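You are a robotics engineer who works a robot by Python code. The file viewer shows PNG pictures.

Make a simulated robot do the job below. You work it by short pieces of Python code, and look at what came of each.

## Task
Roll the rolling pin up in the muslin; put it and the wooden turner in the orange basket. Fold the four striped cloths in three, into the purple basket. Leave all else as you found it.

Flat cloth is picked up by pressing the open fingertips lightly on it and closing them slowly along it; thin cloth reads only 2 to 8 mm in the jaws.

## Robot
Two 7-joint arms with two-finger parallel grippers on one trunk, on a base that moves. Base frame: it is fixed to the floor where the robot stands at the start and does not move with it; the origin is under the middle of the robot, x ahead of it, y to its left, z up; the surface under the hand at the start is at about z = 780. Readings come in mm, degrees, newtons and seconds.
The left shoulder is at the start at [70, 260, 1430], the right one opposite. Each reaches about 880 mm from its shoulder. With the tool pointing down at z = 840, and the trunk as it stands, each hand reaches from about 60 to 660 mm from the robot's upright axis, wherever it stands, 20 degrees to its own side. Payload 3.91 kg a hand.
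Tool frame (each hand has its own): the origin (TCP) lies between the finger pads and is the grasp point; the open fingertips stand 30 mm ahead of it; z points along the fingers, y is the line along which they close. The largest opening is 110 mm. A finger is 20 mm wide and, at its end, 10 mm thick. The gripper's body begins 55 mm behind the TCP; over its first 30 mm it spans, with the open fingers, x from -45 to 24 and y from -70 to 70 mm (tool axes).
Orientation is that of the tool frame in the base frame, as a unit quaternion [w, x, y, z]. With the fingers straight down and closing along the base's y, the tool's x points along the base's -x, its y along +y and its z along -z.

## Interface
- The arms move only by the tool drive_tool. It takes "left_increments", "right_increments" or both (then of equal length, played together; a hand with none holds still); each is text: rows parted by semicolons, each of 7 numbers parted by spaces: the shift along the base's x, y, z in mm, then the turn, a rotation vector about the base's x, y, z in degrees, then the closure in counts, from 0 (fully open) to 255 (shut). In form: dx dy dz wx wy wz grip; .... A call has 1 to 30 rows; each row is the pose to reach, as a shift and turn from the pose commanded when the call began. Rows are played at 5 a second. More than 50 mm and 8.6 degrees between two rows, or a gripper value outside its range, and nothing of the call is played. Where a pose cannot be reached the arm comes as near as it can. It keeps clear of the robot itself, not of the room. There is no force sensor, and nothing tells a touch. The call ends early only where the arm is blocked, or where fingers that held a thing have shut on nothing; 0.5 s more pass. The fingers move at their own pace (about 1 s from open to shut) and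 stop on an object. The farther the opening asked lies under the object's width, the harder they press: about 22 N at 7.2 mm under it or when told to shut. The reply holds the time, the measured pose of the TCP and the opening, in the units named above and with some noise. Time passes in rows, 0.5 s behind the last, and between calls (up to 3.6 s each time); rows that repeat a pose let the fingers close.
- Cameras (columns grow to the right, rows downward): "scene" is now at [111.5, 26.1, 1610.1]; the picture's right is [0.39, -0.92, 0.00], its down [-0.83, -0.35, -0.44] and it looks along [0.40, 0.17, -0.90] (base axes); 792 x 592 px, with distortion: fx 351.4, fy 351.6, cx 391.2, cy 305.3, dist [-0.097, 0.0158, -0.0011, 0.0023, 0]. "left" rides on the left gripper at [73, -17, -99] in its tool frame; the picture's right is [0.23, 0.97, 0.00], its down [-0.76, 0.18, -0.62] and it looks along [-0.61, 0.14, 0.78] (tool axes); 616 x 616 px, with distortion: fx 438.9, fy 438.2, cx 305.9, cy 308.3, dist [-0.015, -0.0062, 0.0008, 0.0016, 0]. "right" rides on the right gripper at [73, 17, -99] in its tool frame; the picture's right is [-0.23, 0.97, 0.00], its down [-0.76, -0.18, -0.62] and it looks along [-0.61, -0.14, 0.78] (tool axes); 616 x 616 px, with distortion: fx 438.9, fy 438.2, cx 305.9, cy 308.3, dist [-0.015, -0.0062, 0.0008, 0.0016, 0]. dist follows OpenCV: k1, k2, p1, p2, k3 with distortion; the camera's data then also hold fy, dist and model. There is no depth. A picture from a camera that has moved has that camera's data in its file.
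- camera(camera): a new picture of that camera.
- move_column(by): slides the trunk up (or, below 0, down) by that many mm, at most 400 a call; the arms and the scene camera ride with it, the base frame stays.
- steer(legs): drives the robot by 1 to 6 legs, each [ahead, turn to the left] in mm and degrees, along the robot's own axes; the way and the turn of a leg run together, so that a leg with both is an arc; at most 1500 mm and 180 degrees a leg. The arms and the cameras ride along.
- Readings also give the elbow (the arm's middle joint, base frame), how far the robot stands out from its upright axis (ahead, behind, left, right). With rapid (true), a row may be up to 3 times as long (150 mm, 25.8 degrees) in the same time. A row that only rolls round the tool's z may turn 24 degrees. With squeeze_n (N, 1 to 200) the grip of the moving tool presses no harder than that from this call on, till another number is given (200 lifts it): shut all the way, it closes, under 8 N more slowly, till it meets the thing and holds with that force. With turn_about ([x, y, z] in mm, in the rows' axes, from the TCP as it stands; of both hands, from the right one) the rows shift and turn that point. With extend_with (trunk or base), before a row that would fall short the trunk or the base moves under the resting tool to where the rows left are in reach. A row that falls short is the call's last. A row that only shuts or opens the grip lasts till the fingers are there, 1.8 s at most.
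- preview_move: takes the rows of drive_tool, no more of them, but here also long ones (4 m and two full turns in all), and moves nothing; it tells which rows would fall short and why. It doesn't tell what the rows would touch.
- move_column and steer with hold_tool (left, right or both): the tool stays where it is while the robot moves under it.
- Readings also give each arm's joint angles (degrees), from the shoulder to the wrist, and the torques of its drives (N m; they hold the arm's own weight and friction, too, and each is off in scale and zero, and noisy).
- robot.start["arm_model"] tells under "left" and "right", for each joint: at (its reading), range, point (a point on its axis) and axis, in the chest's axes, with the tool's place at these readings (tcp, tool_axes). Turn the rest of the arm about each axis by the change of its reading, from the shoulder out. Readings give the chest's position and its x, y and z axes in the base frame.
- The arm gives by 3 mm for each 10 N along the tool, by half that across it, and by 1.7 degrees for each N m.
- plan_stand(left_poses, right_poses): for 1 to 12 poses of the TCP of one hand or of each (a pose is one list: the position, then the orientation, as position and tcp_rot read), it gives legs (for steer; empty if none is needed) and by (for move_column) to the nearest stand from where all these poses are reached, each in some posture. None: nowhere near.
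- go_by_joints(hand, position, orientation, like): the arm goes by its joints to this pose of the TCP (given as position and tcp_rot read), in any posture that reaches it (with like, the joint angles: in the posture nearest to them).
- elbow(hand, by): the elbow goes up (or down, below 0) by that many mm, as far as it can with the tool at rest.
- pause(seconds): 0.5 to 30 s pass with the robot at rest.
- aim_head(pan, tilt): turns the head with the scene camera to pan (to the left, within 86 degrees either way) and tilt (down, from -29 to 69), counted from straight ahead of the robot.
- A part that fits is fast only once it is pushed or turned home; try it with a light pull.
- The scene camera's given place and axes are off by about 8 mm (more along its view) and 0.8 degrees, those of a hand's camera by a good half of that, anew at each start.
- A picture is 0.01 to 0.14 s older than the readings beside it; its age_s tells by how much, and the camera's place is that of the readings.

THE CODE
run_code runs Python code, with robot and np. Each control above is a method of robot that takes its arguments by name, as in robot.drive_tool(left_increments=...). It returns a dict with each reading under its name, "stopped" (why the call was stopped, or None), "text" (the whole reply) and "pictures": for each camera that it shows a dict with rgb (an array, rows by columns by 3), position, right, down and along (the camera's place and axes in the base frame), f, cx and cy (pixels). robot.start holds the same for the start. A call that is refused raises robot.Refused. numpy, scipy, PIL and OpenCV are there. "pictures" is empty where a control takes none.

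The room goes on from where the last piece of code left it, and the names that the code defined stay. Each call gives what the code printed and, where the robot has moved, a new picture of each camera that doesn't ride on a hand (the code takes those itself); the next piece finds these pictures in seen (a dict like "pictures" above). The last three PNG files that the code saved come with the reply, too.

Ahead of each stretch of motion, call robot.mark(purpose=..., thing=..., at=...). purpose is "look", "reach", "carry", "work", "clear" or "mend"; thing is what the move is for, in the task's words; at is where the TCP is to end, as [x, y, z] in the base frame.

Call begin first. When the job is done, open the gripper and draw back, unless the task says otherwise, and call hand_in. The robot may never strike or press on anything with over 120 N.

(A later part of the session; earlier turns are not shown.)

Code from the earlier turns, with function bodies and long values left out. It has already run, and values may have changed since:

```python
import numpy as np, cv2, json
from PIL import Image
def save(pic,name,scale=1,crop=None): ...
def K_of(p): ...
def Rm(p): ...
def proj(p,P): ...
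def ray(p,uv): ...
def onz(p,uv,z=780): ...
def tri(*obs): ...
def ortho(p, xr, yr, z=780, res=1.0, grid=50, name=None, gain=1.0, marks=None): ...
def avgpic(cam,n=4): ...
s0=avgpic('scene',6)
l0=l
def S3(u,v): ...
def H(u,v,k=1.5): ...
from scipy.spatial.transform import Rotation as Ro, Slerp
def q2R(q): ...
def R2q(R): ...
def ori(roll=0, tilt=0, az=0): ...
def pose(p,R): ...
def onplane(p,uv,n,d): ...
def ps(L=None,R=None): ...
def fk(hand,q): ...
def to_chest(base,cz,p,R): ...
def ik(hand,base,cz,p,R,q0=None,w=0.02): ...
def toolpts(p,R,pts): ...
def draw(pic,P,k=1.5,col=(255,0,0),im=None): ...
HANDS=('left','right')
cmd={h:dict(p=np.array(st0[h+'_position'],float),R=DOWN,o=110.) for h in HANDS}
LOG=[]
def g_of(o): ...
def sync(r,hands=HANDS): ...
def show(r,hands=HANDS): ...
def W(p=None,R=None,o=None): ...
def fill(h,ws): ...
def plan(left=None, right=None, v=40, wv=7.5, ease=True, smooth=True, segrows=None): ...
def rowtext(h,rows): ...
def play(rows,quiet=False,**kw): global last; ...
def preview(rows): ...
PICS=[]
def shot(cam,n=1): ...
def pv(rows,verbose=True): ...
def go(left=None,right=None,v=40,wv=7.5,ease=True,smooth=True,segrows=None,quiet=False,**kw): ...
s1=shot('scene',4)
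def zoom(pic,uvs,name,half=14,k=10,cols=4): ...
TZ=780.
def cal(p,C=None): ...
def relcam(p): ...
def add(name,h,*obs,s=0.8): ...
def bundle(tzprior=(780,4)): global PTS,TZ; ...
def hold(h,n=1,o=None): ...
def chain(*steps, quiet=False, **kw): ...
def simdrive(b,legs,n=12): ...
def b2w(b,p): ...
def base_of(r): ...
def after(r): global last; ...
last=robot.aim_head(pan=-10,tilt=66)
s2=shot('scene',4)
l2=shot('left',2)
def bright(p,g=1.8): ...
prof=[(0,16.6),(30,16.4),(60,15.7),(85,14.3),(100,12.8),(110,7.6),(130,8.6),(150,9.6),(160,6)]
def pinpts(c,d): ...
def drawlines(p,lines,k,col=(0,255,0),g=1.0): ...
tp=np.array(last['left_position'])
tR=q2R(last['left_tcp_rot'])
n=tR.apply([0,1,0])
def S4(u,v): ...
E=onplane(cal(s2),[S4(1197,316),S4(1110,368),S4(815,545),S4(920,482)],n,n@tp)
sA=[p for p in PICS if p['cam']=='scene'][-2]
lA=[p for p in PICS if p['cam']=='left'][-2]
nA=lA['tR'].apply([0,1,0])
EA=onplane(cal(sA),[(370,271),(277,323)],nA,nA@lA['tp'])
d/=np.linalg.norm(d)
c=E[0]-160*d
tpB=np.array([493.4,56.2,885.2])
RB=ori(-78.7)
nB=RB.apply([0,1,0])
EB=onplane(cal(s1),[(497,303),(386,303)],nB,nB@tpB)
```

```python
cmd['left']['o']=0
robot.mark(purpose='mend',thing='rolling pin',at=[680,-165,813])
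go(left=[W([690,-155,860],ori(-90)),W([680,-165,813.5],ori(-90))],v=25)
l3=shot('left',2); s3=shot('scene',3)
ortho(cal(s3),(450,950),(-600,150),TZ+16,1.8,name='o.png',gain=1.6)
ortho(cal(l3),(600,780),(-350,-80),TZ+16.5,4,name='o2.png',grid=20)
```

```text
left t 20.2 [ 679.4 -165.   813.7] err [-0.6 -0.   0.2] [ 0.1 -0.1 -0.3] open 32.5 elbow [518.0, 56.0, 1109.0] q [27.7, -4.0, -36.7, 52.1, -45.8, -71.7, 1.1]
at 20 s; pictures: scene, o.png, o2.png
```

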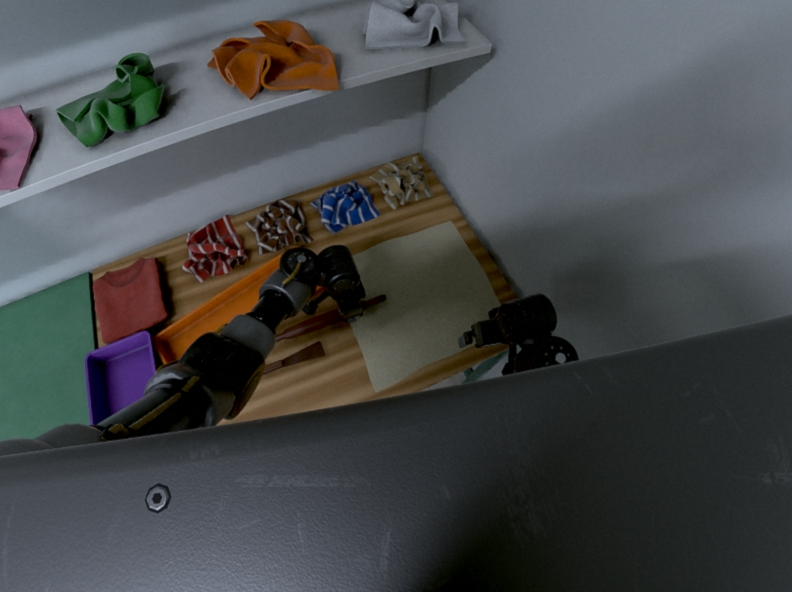

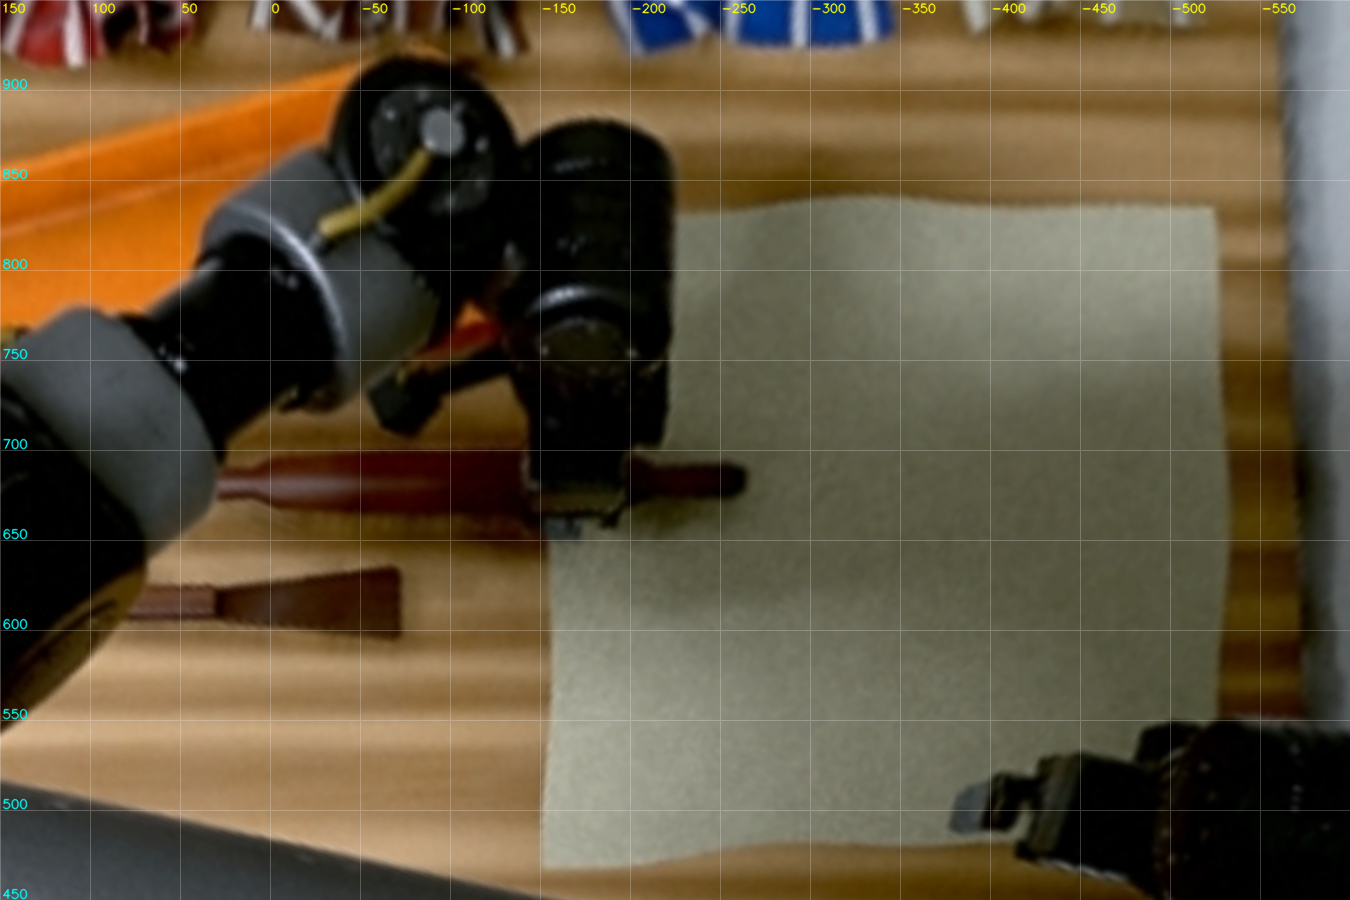

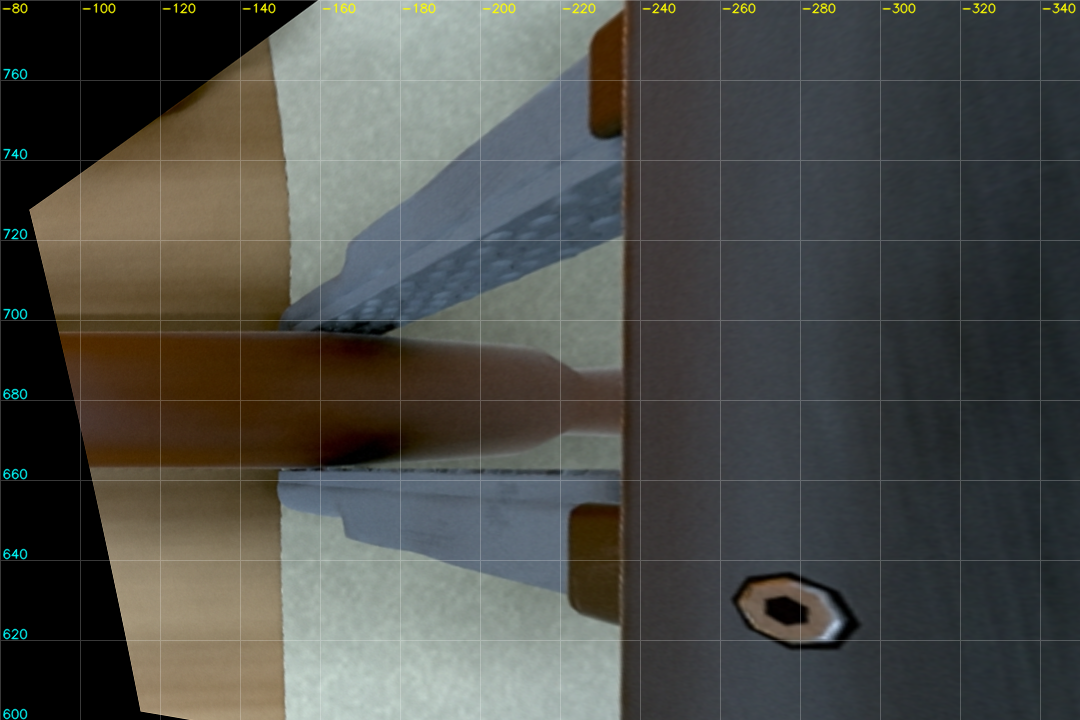

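```python
robot.mark(purpose='mend',thing='rolling pin',at=[680,-108,812])
chain(('grip',{'left':48}),dict(left=[W([680,-108,811])],v=30),('grip',{'left':0}),('wait',1))
print(last['left_joint torques'])
l4=shot('left')
robot.mark(purpose='carry',thing='rolling pin',at=[565,-347,815])
go(left=[W([680,-115,845])],v=20)
print(last['left_joint torques'])
l5=shot('left'); s4=shot('scene',2)
Image.fromarray(np.hstack([l4['rgb'],l5['rgb']])).save('l.png')
ortho(cal(s4),(550,850),(-400,150),TZ+16+34,2,name='o.png',gain=1.6)
```

```text
left t 23.1 [ 679.3 -108.   810.9] err [-0.7  0.  -0.1] [ 0.2  0.  -0.2] open 32.5 elbow [504.0, 100.0, 1092.0] q [23.2, 1.6, -31.3, 60.5, -52.8, -73.6, 2.5]
[23.0, -2.58, 1.35, 5.5, 0.03, 0.21, -0.04]
left t 24.2 [ 679.7 -115.3  845.2] err [-0.3 -0.3  0.2] [ 0.1 -0.1 -0.2] open 32.5 elbow [493.0, 84.0, 1090.0] q [21.8, -1.7, -22.3, 65.8, -62.4, -82.8, 5.7]
[20.32, -3.92, 2.17, 6.0, -0.07, 0.03, -0.03]
at 24 s; pictures: scene, l.png, o.png
```

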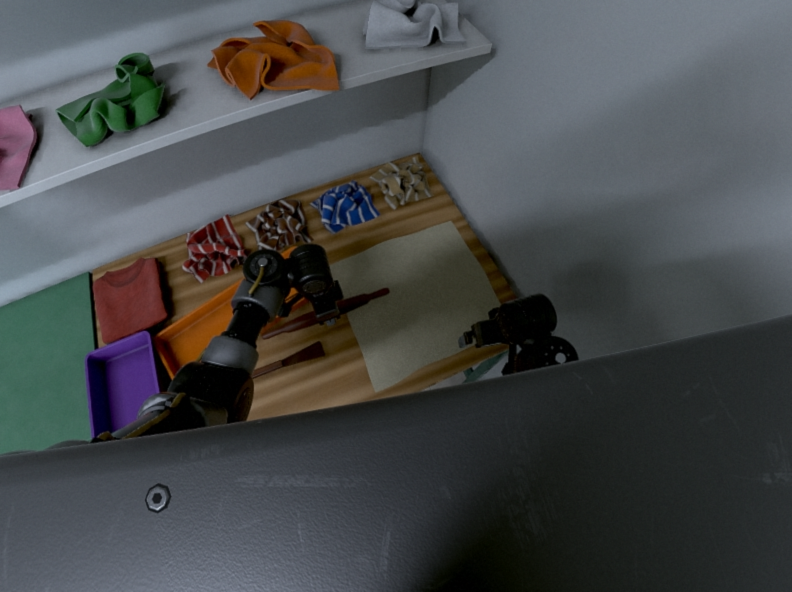

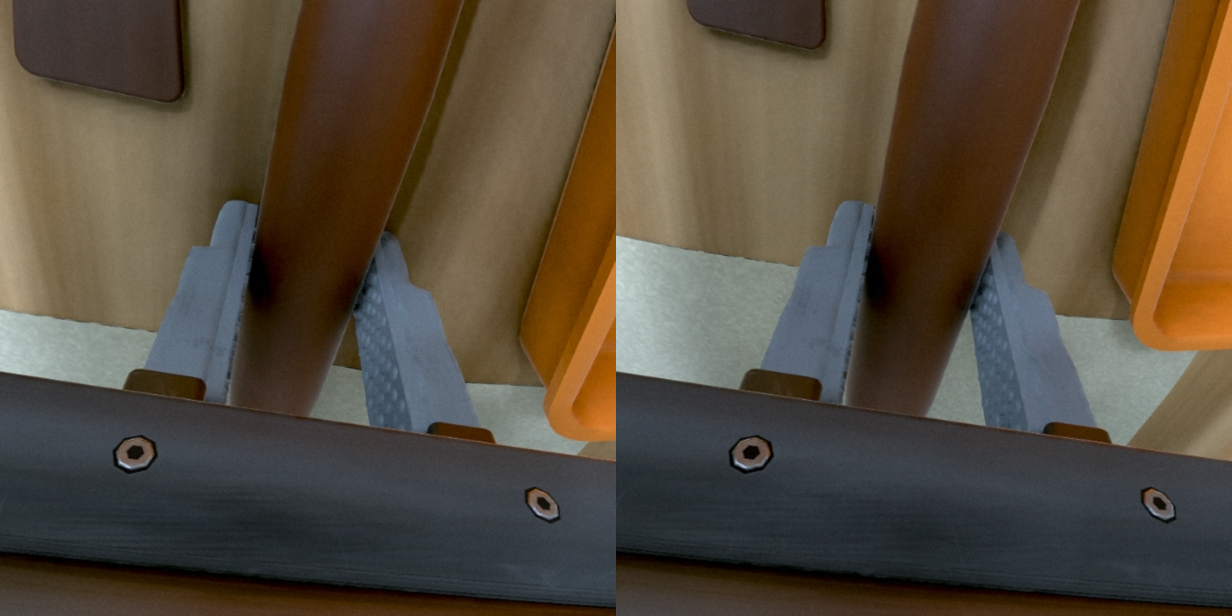

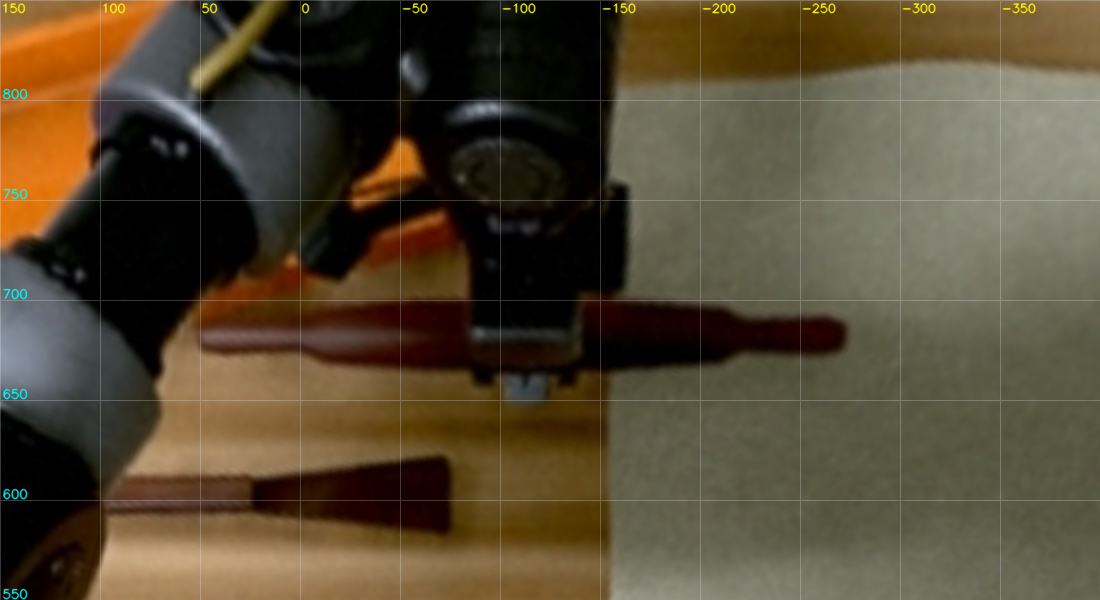

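```python
def joints_w(h,r=None):
    r=r or last; b,cz=base_of(r); P,R,pts=fk(h,r[h+'_joint angles'])
    return (Ro.from_euler('z',b[2],degrees=True).apply(pts)+[b[0],b[1],cz]).round(0)
robot.mark(purpose='carry',thing='rolling pin',at=[590,-345,812])
go(left=[W([640,-240,850]),W([592,-340,835],ori(-89)),W([590,-345,812.5])],right=[W([478,-460,872],ori(-55,5),70),W([490,-485,865],ori(-90),40),W()],v=35)
print(joints_w('right')[3:6])
r3=shot('right',2); s5=shot('scene',2)
ortho(cal(s5),(430,900),(-620,-80),TZ+10,2,name='o.png',gain=1.8)
ortho(cal(r3),(430,640),(-620,-400),TZ+1.5,4,name='o2.png',gain=1.5,grid=20)
```

```text
13 rows: left hand would fall short: row 9, 10, 11, 12, 13 (row 9: the arm would meet the robot's body; short by 26.0 mm and 0.0 degrees; no clear posture reaches the last pose from here; with extend_with the robot looks for a place from which the rows are in reach)
Traceback (most recent call last):
  File "code21", line 6, in <module>
    go(left=[W([640,-240,850]),W([592,-340,835],ori(-89)),W([590,-345,812.5])],right=[W([478,-460,872],ori(-55,5),70),W([490,-485,865],ori(-90),40),W()],v=35)
    ~~^^^^^^^^^^^^^^^^^^^^^^^^^^^^^^^^^^^^^^^^^^^^^^^^^^^^^^^^^^^^^^^^^^^^^^^^^^^^^^^^^^^^^^^^^^^^^^^^^^^^^^^^^^^^^^^^^^^^^^^^^^^^^^^^^^^^^^^^^^^^^^^^^^^^^^^^
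  File "code8", line 11, in go
    pv(rows); raise RuntimeError('preview refuses; nothing moved')
              ^^^^^^^^^^^^^^^^^^^^^^^^^^^^^^^^^^^^^^^^^^^^^^^^^^^^
RuntimeError: preview refuses; nothing moved
at 24 s; pictures: scene
```

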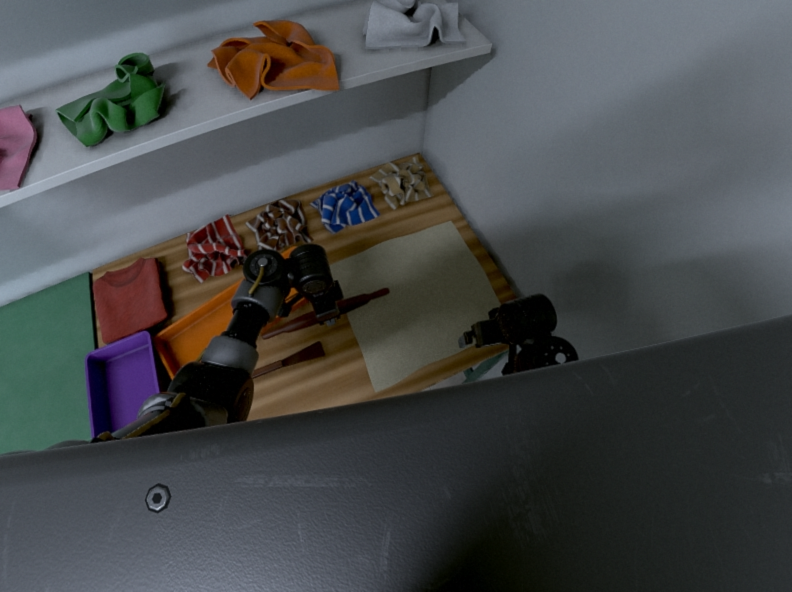

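```python
L=[W([640,-240,850]),W([592,-340,835],ori(-89)),W([590,-345,812.5])]
for nm,R in dict(none=None,a=[W([420,-470,872],ori(-12,5),70)],b=[W([350,-470,872],ori(-12,5),70)],c=[W([478,-460,872],ori(-55,5),70),W([440,-490,865],ori(-90),40)],d=[W([478,-470,872],ori(-5,5),70),W([490,-495,865],ori(0),40)]).items():
    print(nm); pv(plan(left=L,right=R))
b,cz=base_of(last)
for cz_ in (1430,1380,1330):
    print(ik('left',b,cz_,[590,-345,812],ori(-89),last['left_joint angles']))
```

```text
none
8 rows: left hand would fall short: row 5, 6, 7, 8 (row 5: the arm would meet the robot's body; short by 11.0 mm and 0.0 degrees; no clear posture reaches the last pose from here; with extend_with the robot looks for a place from which the rows are in reach)
a
8 rows: left hand would fall short: row 5, 6, 7, 8 (row 5: the arm would meet the robot's body; short by 11.0 mm and 0.0 degrees; no clear posture reaches the last pose from here; with extend_with the robot looks for a place from which the rows are in reach)
b
9 rows: left hand would fall short: row 6, 7, 8, 9 (row 6: the arm would meet the robot's body; short by 31.0 mm and 0.0 degrees; no clear posture reaches the last pose from here; with extend_with the robot looks for a place from which the rows are in reach)
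c
13 rows: left hand would fall short: row 9, 10, 11, 12, 13 (row 9: the arm would meet the robot's body; short by 26.0 mm and 0.0 degrees; no clear posture reaches the last pose from here; with extend_with the robot looks for a place from which the rows are in reach)
d
8 rows: left hand would fall short: row 5, 6, 7, 8 (row 5: the arm would meet the robot's body; short by 11.0 mm and 0.0 degrees; no clear posture reaches the last pose from here; with extend_with the robot looks for a place from which the rows are in reach)
(array([ 29., -21., -53.,  38., -28., -66.,   5.]), 31.7, array([ 482.,  -52., 1139.]), array([ 579., -311., 1011.]))
(array([ 30., -21., -49.,  46., -38., -74.,  12.]), 21.4, array([ 486.,  -52., 1091.]), array([ 583., -321., 1004.]))
(array([ 42., -21., -59.,  44., -70., -63.,  50.]), 23.7, array([ 537.,  -66., 1084.]), array([ 586., -318., 1000.]))
at 24 s; pictures: scene
```

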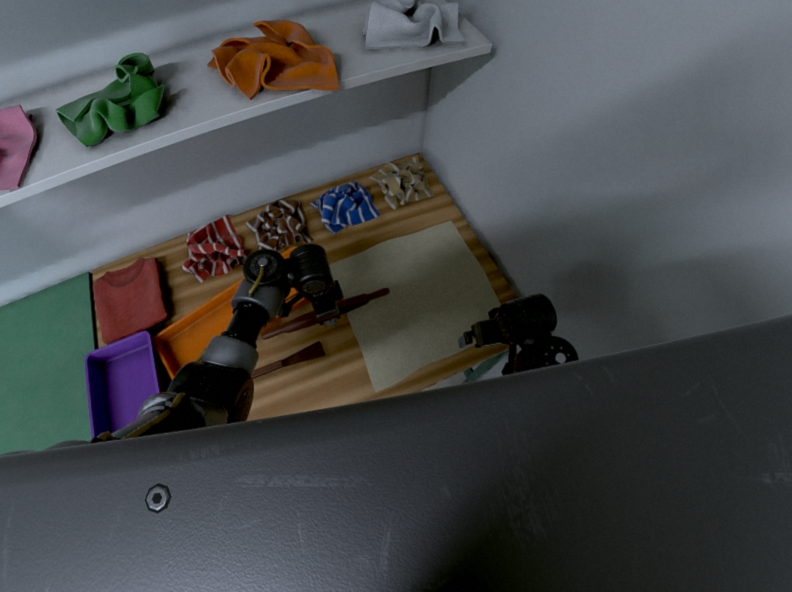

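```python
b,cz=base_of(last)
for hd in (-22,-26):
  for cz_ in (1430,1370,1320):
    print('hd',hd,'cz',cz_)
    B=(b[0],b[1],hd)
    for h,p,R in (('left',[590,-345,812],ori(-89)),('left',[505,-190,807],ori(-90)),('left',[640,-190,830],ori(-90)),('left',[835,-260,807],ori(-90,30)),('right',[514,-500,807],ori(-90)),('right',[514,-490,807],ori(0)),('right',[835,-430,807],ori(-90,30)),('right',[835,-430,807],ori(0,30))):
        q,e,el,wr=ik(h,B,cz_,p,R,last[h+'_joint angles']); print('  ',h,p,q,e,el)
```

```text
hd -22 cz 1430
   left [590, -345, 812] [ 31. -18. -46.  36. -28. -67.   7.] 0.0 [ 507.  -86. 1139.]
   left [505, -190, 807] [  6.   2. -42.  82. -49. -83.  22.] 0.0 [ 429.   84. 1056.]
   left [640, -190, 830] [ 17.  -1. -25.  70. -56. -83.  12.] 0.0 [ 494.   47. 1077.]
   left [835, -260, 807] [ 44. -14. -57.  11.  -0. -39. -13.] 6.7 [ 573.  -87. 1180.]
   right [514, -500, 807] [  4.  -2.  -2.  81.  21. -85.  50.] 0.0 [ 240. -374. 1055.]
   right [514, -490, 807] [  4.   2.   0.  81. -19. -85.  -3.] 0.0 [ 226. -396. 1055.]
   right [835, -430, 807] [ 45. -12.  -1.  10.   0. -25.  75.] 35.8 [ 470. -398. 1189.]
   right [835, -430, 807] [ 45. -12.  -2.  10.   0. -25. -14.] 35.7 [ 470. -398. 1189.]
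hd -22 cz 1370
   left [590, -345, 812] [ 28. -17. -38.  53. -42. -82.  16.] 0.0 [ 501.  -70. 1066.]
   left [505, -190, 807] [ -2.  -8. -24.  93. -59. -99.  15.] 0.0 [364.  53. 996.]
   left [640, -190, 830] [  12.  -12.   -6.   82.  -62. -101.    2.] 0.0 [ 441.    6. 1014.]
   left [835, -260, 807] [ 43.  -1. -64.  43. -16. -60.   5.] 0.0 [ 611.  -12. 1104.]
   right [514, -500, 807] [  3.   1.  -5.  93.  15. -96.  58.] 0.0 [ 225. -390.  994.]
   right [514, -490, 807] [  3.  -2.   5.  93. -21. -97.  -7.] 0.0 [ 229. -374.  994.]
   right [835, -430, 807] [ 48. -13.   4.  12.   3. -32.  70.] 0.7 [ 485. -396. 1147.]
   right [835, -430, 807] [ 48. -12.  -4.  13.  -1. -32. -11.] 0.6 [ 483. -400. 1146.]
hd -22 cz 1320
   left [590, -345, 812] [ 48. -16. -65.  47. -82. -53.  72.] 0.2 [ 581. -105. 1093.]
   left [505, -190, 807] [  -7.  -15.  -17.  104.  -56. -110.    2.] 0.0 [322.  24. 956.]
   left [640, -190, 830] [   9.  -18.   -0.   93.  -55. -112.  -11.] 0.0 [413. -25. 971.]
   left [835, -260, 807] [ 44.   3. -59.  56. -26. -69.  10.] 0.0 [ 625.   10. 1057.]
   right [514, -500, 807] [   4.    2.   -4.  102.    8. -106.   64.] 0.0 [ 226. -395.  945.]
   right [514, -490, 807] [   4.   -5.    7.  102.  -19. -106.  -11.] 0.0 [ 239. -360.  945.]
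   right [835, -430, 807] [ 39. -19.  11.  41.  15. -50.  52.] 0.0 [ 455. -349. 1060.]
   right [835, -430, 807] [ 38. -10. -10.  43.  -5. -52.  -4.] 0.0 [ 440. -396. 1046.]
hd -26 cz 1430
   left [590, -345, 812] [ 29. -14. -43.  43. -32. -70.  11.] 0.0 [ 514.  -79. 1123.]
   left [505, -190, 807] [  4.   3. -39.  85. -49. -84.  23.] 0.0 [ 434.   86. 1054.]
   left [640, -190, 830] [ 14.   0. -19.  74. -59. -84.  13.] 0.0 [ 492.   45. 1070.]
   left [835, -260, 807] [ 41.  -4. -64.  26.  -7. -47.  -0.] 0.0 [ 598.  -56. 1158.]
   right [514, -500, 807] [  7.  -3.  -6.  77.  21. -84.  50.] 0.0 [ 240. -375. 1059.]
   right [514, -490, 807] [  7.   1.  -5.  78. -18. -84.  -3.] 0.0 [ 226. -400. 1058.]
   right [835, -430, 807] [ 45. -15.  -4.  10.   0. -25.  76.] 50.0 [ 455. -396. 1193.]
   right [835, -430, 807] [ 45. -15.  -5.  10.   0. -25. -14.] 50.0 [ 455. -396. 1193.]
hd -26 cz 1370
   left [590, -345, 812] [ 26. -14. -34.  58. -45. -85.  18.] 0.0 [ 503.  -69. 1053.]
   left [505, -190, 807] [  -4.   -7.  -21.   97.  -59. -100.   15.] 0.0 [364.  54. 995.]
   left [640, -190, 830] [   9.  -11.   -1.   87.  -61. -103.   -1.] 0.0 [ 435.    0. 1008.]
   left [835, -260, 807] [ 41.   5. -62.  51. -18. -63.   8.] 0.0 [ 6.260e+02 -1.000e+00  1.094e+03]
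   right [514, -500, 807] [  6.   1.  -9.  90.  15. -96.  58.] 0.0 [ 225. -391.  997.]
   right [514, -490, 807] [  6.  -2.   1.  90. -21. -96.  -5.] 0.0 [ 227. -379.  997.]
   right [835, -430, 807] [ 49. -16.  -4.  10.   0. -31.  77.] 15.3 [ 471. -398. 1155.]
   right [835, -430, 807] [ 49. -15.  -5.  10.   0. -31. -13.] 15.3 [ 471. -398. 1155.]
hd -26 cz 1320
   left [590, -345, 812] [ 22. -18. -23.  67. -52. -98.  18.] 0.0 [ 477.  -80. 1001.]
   left [505, -190, 807] [  -9.  -14.  -15.  107.  -54. -110.    2.] 0.0 [323.  26. 955.]
   left [640, -190, 830] [   7.  -18.    3.   97.  -53. -113.  -14.] 0.0 [409. -29. 966.]
   left [835, -260, 807] [ 41.   8. -56.  62. -28. -72.  13.] 0.0 [ 637.   16. 1048.]
   right [514, -500, 807] [   7.    1.   -8.   98.    8. -105.   64.] 0.0 [ 225. -397.  948.]
   right [514, -490, 807] [   6.   -5.    3.   99.  -20. -105.   -9.] 0.0 [ 237. -364.  948.]
   right [835, -430, 807] [ 44. -20.   8.  30.  13. -44.  56.] 0.1 [ 459. -366. 1086.]
   right [835, -430, 807] [ 43. -14. -11.  31.  -3. -46.  -6.] 0.1 [ 449. -395. 1075.]
at 24 s; pictures: none, as the robot has not moved
```

```python
robot.mark(purpose='carry',thing='rolling pin',at=[590,-345,812])
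after(robot.steer(legs=[[25,-12]]))
cmd['left']['o']=0
l6=shot('left')
L=[W([600,-325,838],ori(-90)),W([590,-345,812.5],ori(-89))]
for nm,R in dict(none=None,a=[W([455,-485,870],ori(-80,3),50),W([465,-490,865],ori(-90),40)],d=[W([470,-490,865],ori(0),40)]).items():
    print(nm); pv(plan(left=L,right=R))
save(l6,'l.png',0.8)
```

```text
None base [ 235.4 -105.9  -24.5] 1430.1 [235.4, -103.6, -24.5] out [520.0, 280.0, 320.0, 340.0]
left t 25.8 [ 688.8 -222.2  845.1] err [0. 0. 0.] [0. 0. 0.] open 32.5 elbow [548.0, 13.0, 1090.0] q [21.8, -1.7, -22.2, 65.8, -62.4, -82.7, 5.7]
right t 25.8 [ 416.8 -479.4  879.2] err [0. 0. 0.] [0. 0. 0.] open 110.0 elbow [113.0, -321.0, 1062.0] q [-18.6, -2.5, 6.2, 115.4, -13.6, -86.8, 7.0]
none
6 rows: every row is in reach
a
10 rows: every row is in reach
d
6 rows: every row is in reach
at 26 s; pictures: scene, l.png
```

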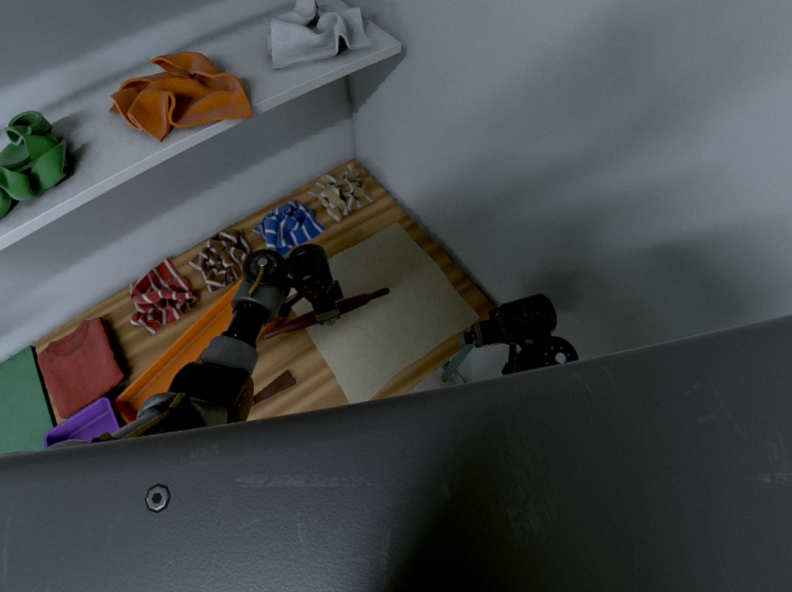

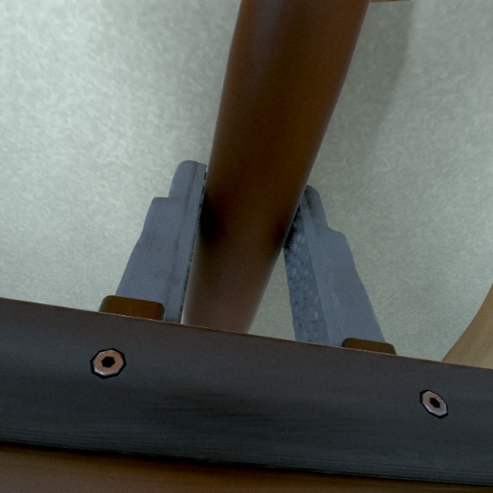

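```python
robot.mark(purpose='carry',thing='rolling pin',at=[590,-345,812])
chain(dict(left=L,right=[W([455,-485,870],ori(-80,3),50),W([465,-490,865],ori(-90),38)],v=35),('grip',{'left':46}))
print(joints_w('right')[3:6])
robot.mark(purpose='reach',thing='muslin',at=[503,-188,807])
go(left=[W([590,-342,852]),W([545,-260,862],o=40),W([503,-188,840],ori(-90),38)],right=[W(),W([490,-497,858]),W([513,-502,840])],v=35)
print(joints_w('right')[3:6])
r3=shot('right',2); l7=shot('left',2); s5=shot('scene',2)
ortho(cal(s5),(430,900),(-620,-80),TZ+16,2,name='o.png',gain=1.8)
a=ortho(cal(r3),(430,640),(-620,-440),TZ+1.5,4,gain=1.5,grid=20); b=ortho(cal(l7),(430,640),(-300,-120),TZ+1.5,4,grid=20)
Image.fromarray(np.hstack([b,a])).save('o2.png')
```

```text
left t 30.2 [ 589.8 -344.8  812.8] err [-0.2  0.2  0.3] [ 0.2  0.  -0. ] open 46.5 elbow [568.0, -106.0, 1157.0] q [38.8, -14.6, -67.0, 36.4, -54.9, -52.3, 47.9]
right t 30.2 [ 464.5 -489.7  865.7] err [-0.5  0.3  0.7] [-0.1  0.2  0.2] open 38.0 elbow [176.0, -377.0, 1050.0] q [-6.1, 2.3, -6.2, 103.0, 12.5, -97.0, 59.2]
[[ 177. -377. 1050.]
 [ 399. -450. 1046.]
 [ 465. -489. 1056.]]
left t 32.5 [ 502.7 -187.1  840.3] err [-0.3  0.9  0.3] [-0.1 -0.1  0.2] open 38.5 elbow [642.0, 6.0, 1148.0] q [42.9, 6.1, -99.3, 90.4, -74.5, -47.1, 106.3]
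right t 32.5 [ 512.4 -501.6  841.1] err [-0.6  0.4  1.1] [-0.   0.2  0.2] open 38.0 elbow [226.0, -386.0, 1052.0] q [1.2, 0.4, -5.7, 90.7, 12.1, -92.1, 58.9]
[[ 226. -386. 1052.]
 [ 446. -462. 1028.]
 [ 513. -501. 1031.]]
at 32 s; pictures: scene, o.png, o2.png
```

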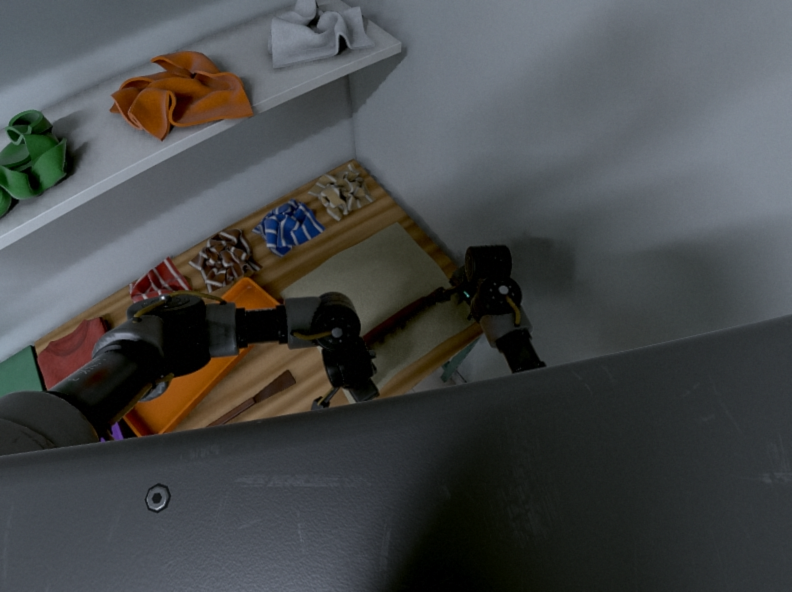

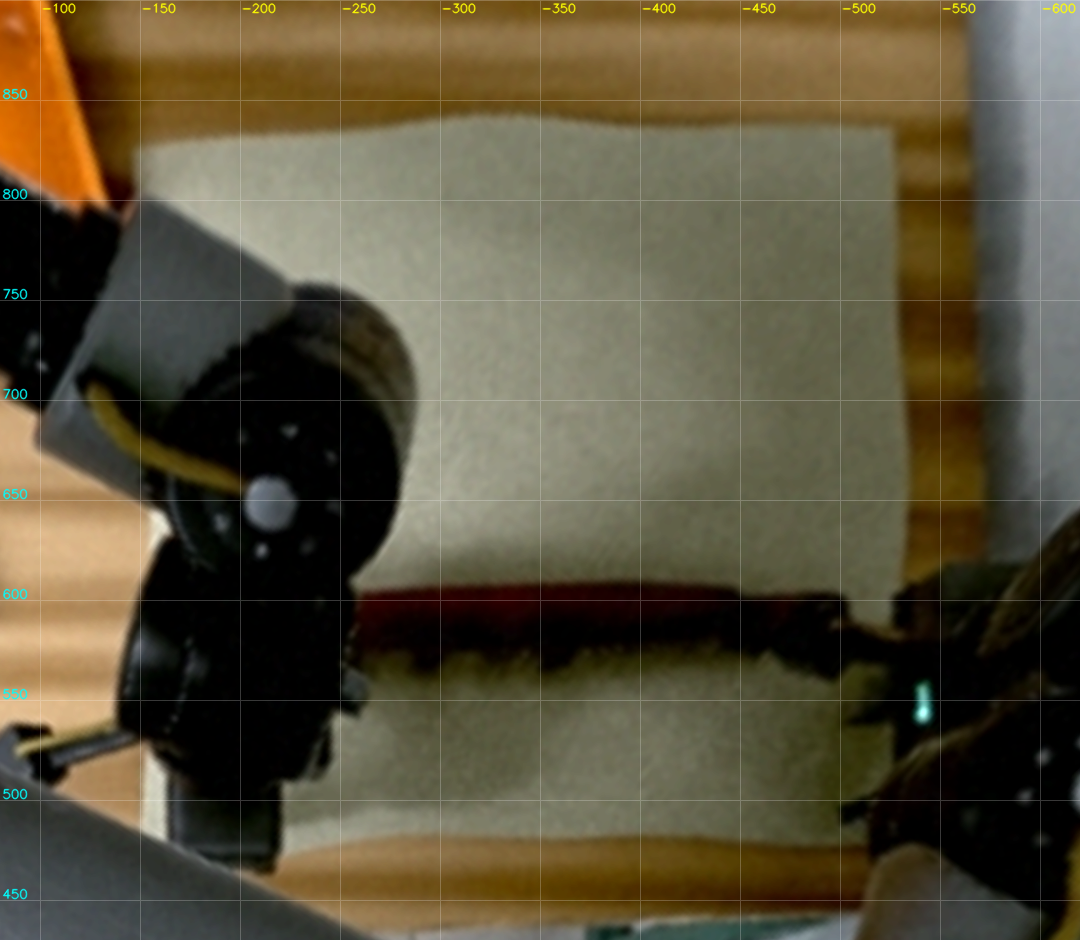

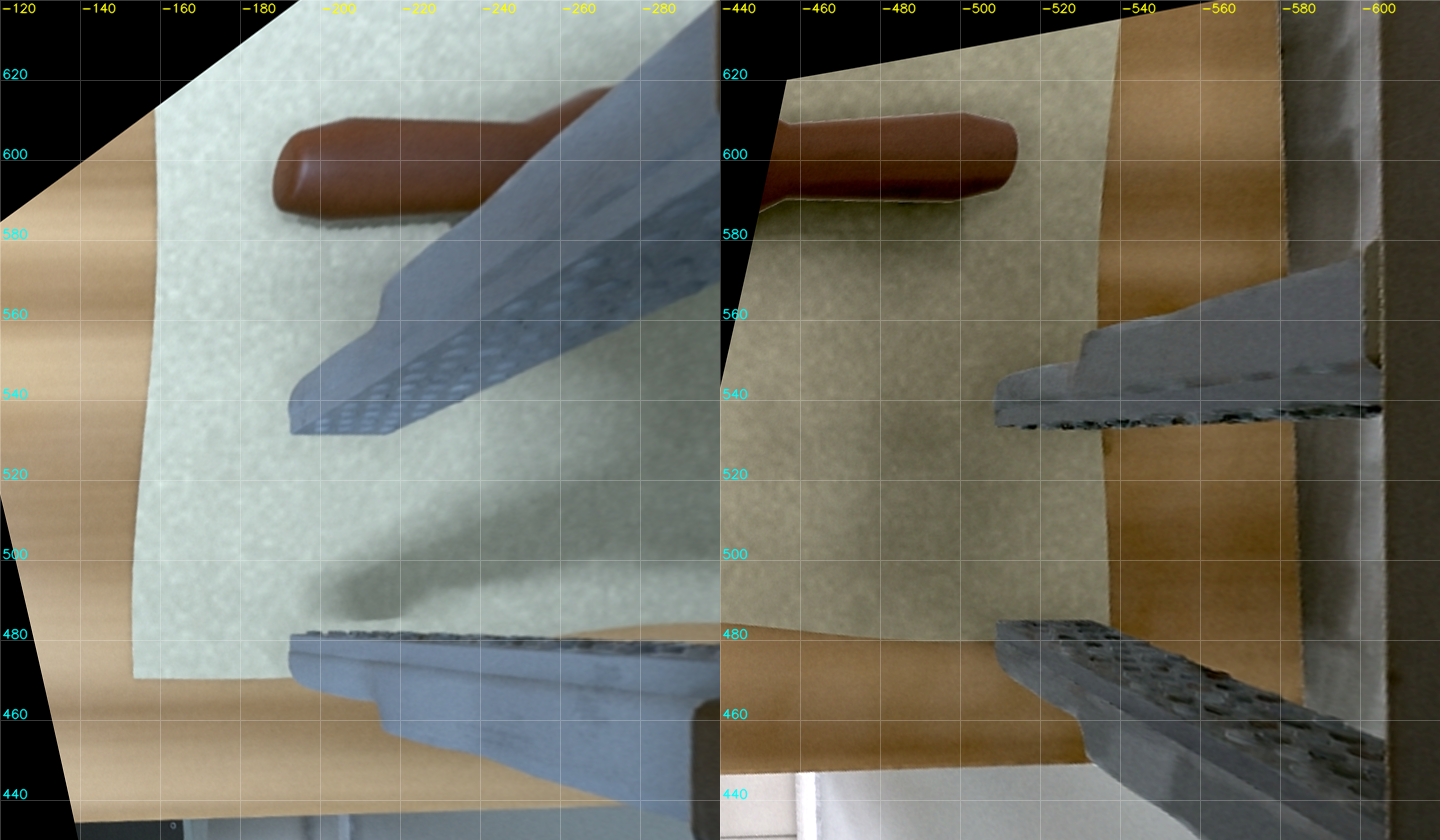

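```python
t0={h:np.array(last[h+'_joint torques']) for h in HANDS}
robot.mark(purpose='reach',thing='muslin',at=[503,-188,807])
go(left=[W([503,-188,812]),W([503,-188,806.5])],right=[W([512,-502,812]),W([512,-502,806.5])],v=20,segrows=[1.5,1.5])
for h in HANDS: print(np.array(last[h+'_joint torques'])-t0[h])
r4=shot('right'); l8=shot('left')
Image.fromarray(np.hstack([l8['rgb'],bright(r4,1.5)])).save('l.png')
```

```text
left t 33.8 [ 502.9 -187.7  811.1] err [-0.1  0.3  4.6] [-0.2 -0.  -0. ] open 38.4 elbow [633.0, 10.0, 1140.0] q [41.0, 6.1, -100.6, 84.4, -66.6, -46.6, 97.5]
right t 33.8 [ 512.  -501.5  810.8] err [0.  0.5 4.3] [-0.2  0.2  0.2] open 38.0 elbow [232.0, -382.0, 1053.0] q [1.8, -0.7, -4.2, 84.2, 11.7, -86.1, 57.9]
[-6.14  0.2  -2.3  -0.99  0.24  0.03  0.19]
[-2.3  -0.41 -0.55 -1.53 -0.11  0.25 -0.01]
at 34 s; pictures: scene, l.png
```

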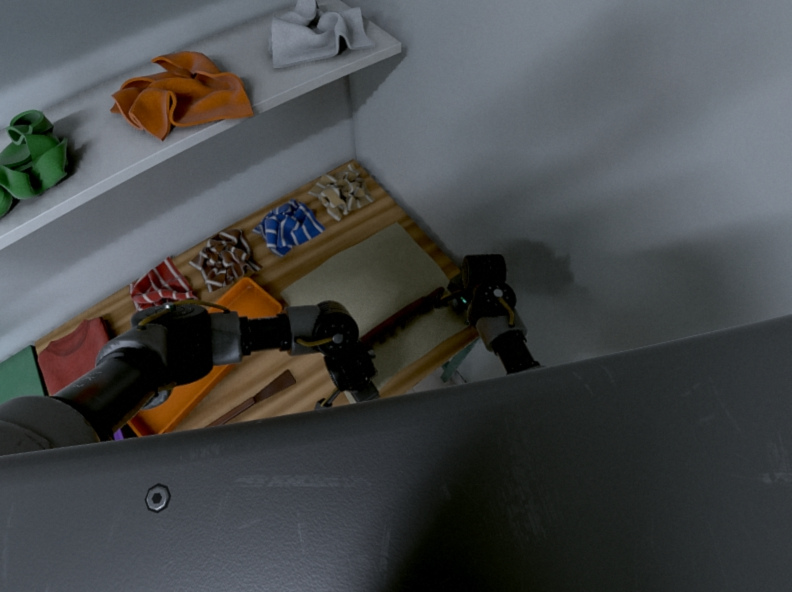

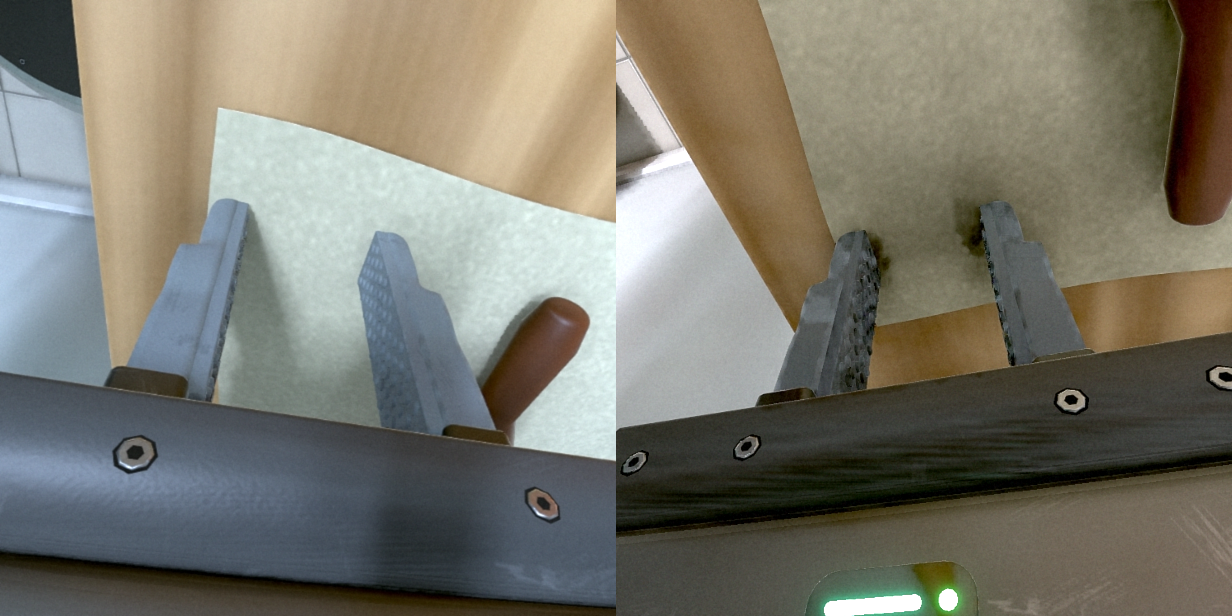

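```python
TZ=779.7
def pinch_rows(h,dirv,z=None,o1=0,step=7.5,keep=0.5):
    # close along the cloth; the TCP moves along dirv by keep*closing so that the finger on that side stands still
    c=cmd[h]; o0=c['o']; n=int(np.ceil((o0-o1)/step)); out=[]
    for i in range(1,n+1):
        o=o0+(o1-o0)*i/n; p=c['p']+np.array(dirv,float)*keep*(o0-max(o,4))
        if z is not None: p[2]=z
        out.append(dict(p=p,R=c['R'],o=o))
    return out
robot.mark(purpose='reach',thing='muslin',at=[520,-188,809])
rows={h:pinch_rows(h,[1,0,0],809.2) for h in HANDS}
chain(('rows',rows),('wait',2))
r4=shot('right'); l8=shot('left')
Image.fromarray(np.hstack([l8['rgb'],bright(r4,1.5)])).save('l.png')
```

```text
left t 35.4 [ 518.6 -187.9  811.2] err [-1.4  0.1  2. ] [-0.2  0.1 -0.3] open 2.2 elbow [640.0, 14.0, 1144.0] q [42.0, 7.1, -100.1, 83.9, -65.7, -45.3, 95.2]
right t 35.4 [ 528.6 -501.9  810.9] err [-0.4  0.1  1.7] [ 0.2 -0.1  0.2] open 2.0 elbow [247.0, -384.0, 1054.0] q [4.0, -1.4, -4.4, 81.7, 11.7, -85.7, 58.1]
at 35 s; pictures: scene, l.png
```

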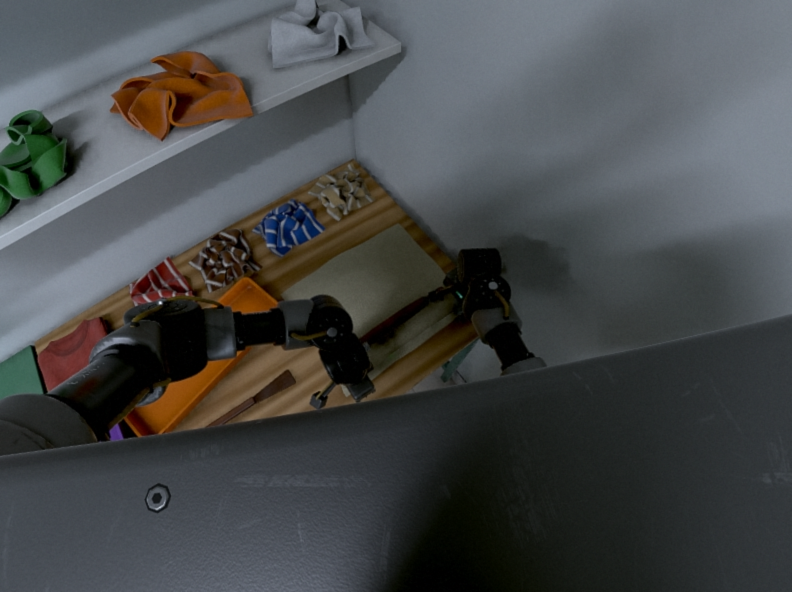

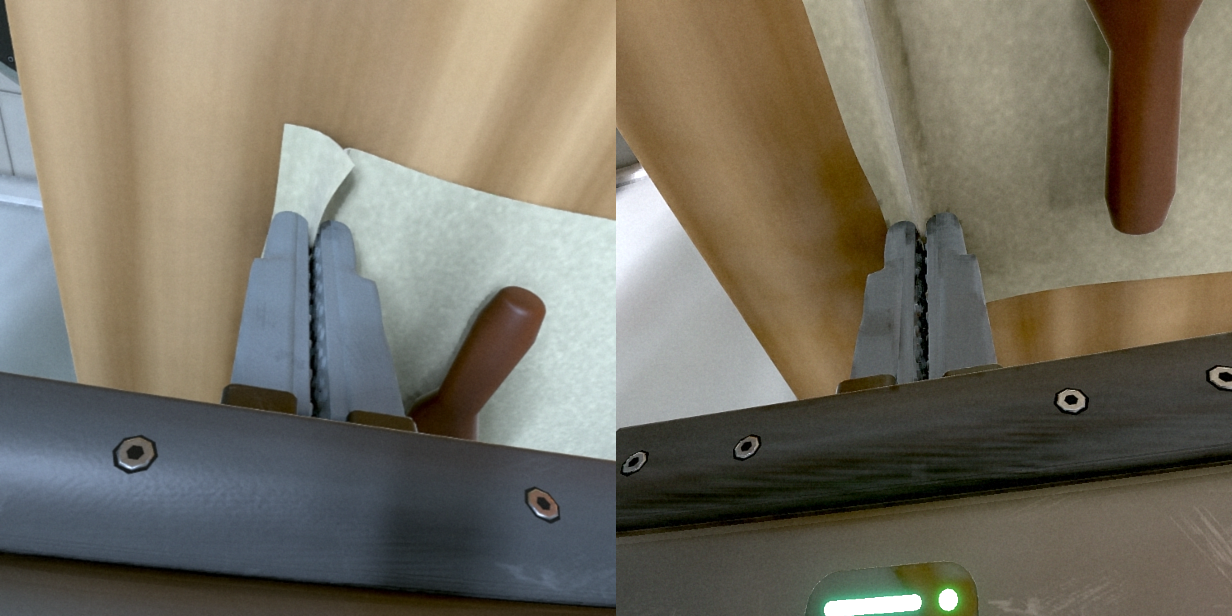

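```python
robot.mark(purpose='work',thing='muslin',at=[645,-188,828])
arc=[(536,812),(570,830),(608,826),(634,808),(644,797)]
go(left=[W([x,-188,z+30]) for x,z in arc],right=[W([x+d,-502,z+30]) for (x,z),d in zip(arc,(10,8,7,6,5))],v=16)
r4=shot('right'); l8=shot('left'); s6=shot('scene',2)
Image.fromarray(np.hstack([l8['rgb'],bright(r4,1.5)])).save('l.png')
ortho(cal(s6),(430,900),(-620,-80),TZ+16,2,name='o.png',gain=1.8)
```

```text
left t 38.3 [ 643.5 -187.9  827.6] err [-0.5  0.1  0.6] [-0.2 -0.  -0.2] open 2.1 elbow [692.0, 25.0, 1192.0] q [51.6, 11.9, -99.3, 75.8, -62.0, -31.8, 83.2]
right t 38.3 [ 648.3 -501.7  828. ] err [-0.7  0.3  1. ] [ 0.2 -0.1  0.2] open 2.0 elbow [363.1, -407.0, 1094.0] q [22.5, -5.2, -7.3, 58.7, 12.4, -81.5, 61.7]
at 38 s; pictures: scene, l.png, o.png
```

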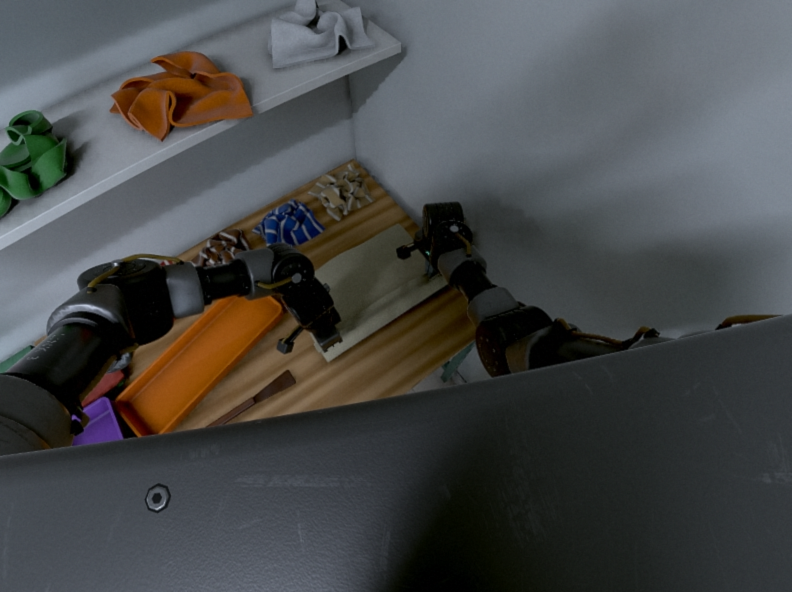

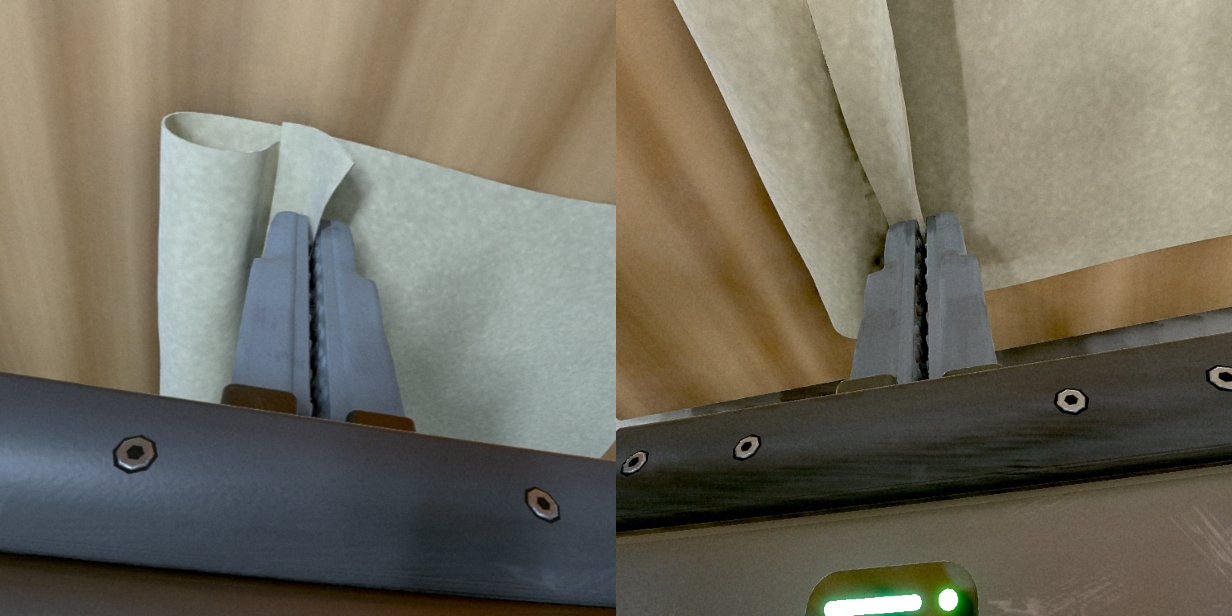

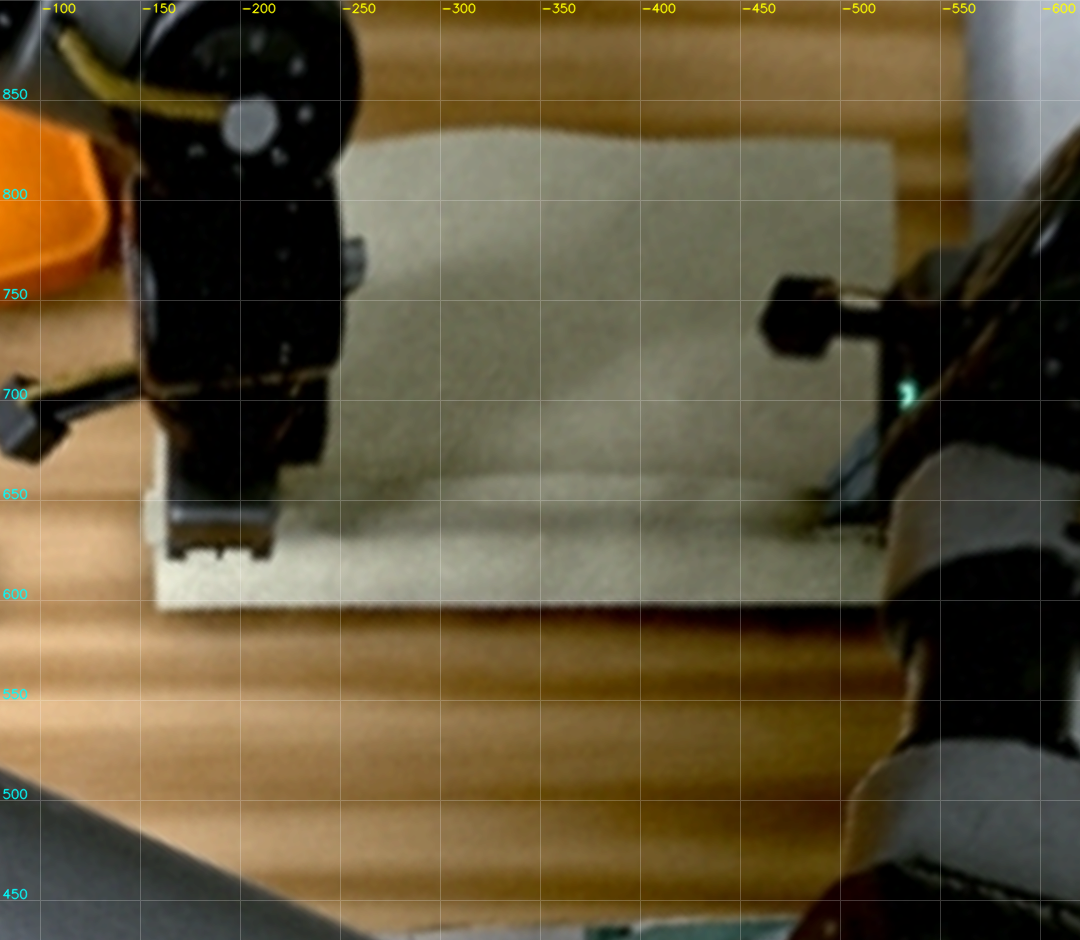

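```python
robot.mark(purpose='clear',thing='muslin',at=[640,-150,890])
chain(dict(left=[W([651,-188,828],o=24)],right=[W([656,-502,828],o=24)],ease=False,segrows=[2]),('wait',1),
      dict(left=[W([655,-186,862]),W([640,-120,885]),W([620,-60,895])],right=[W([658,-500,862]),W([635,-425,880],ori(-45),50),W([596,-345,868],ori(0),70)],v=35))
r5=shot('right',2); s7=shot('scene',3); l9=shot('left',2)
save(bright(r5,1.3),'r.png',1.5); save(l9,'l.png',1.5)
ortho(cal(s7),(430,900),(-620,-80),TZ+16,2,name='o.png',gain=1.8)
```

```text
left t 42.2 [619.6 -59.8 895.6] err [-0.4  0.2  0.6] [-0.2 -0.  -0.2] open 24.1 elbow [721.0, 149.0, 1223.0] q [53.1, 31.7, -99.3, 109.3, -71.1, -38.9, 97.8]
right t 42.2 [ 595.2 -344.1  868. ] err [-0.8  0.9  0. ] [-0.2 -0.2 -0.1] open 69.2 elbow [287.0, -363.0, 1063.0] q [8.7, -5.3, -22.7, 84.6, -20.0, -94.9, 18.8]
at 42 s; pictures: scene, r.png, l.png, o.png
```

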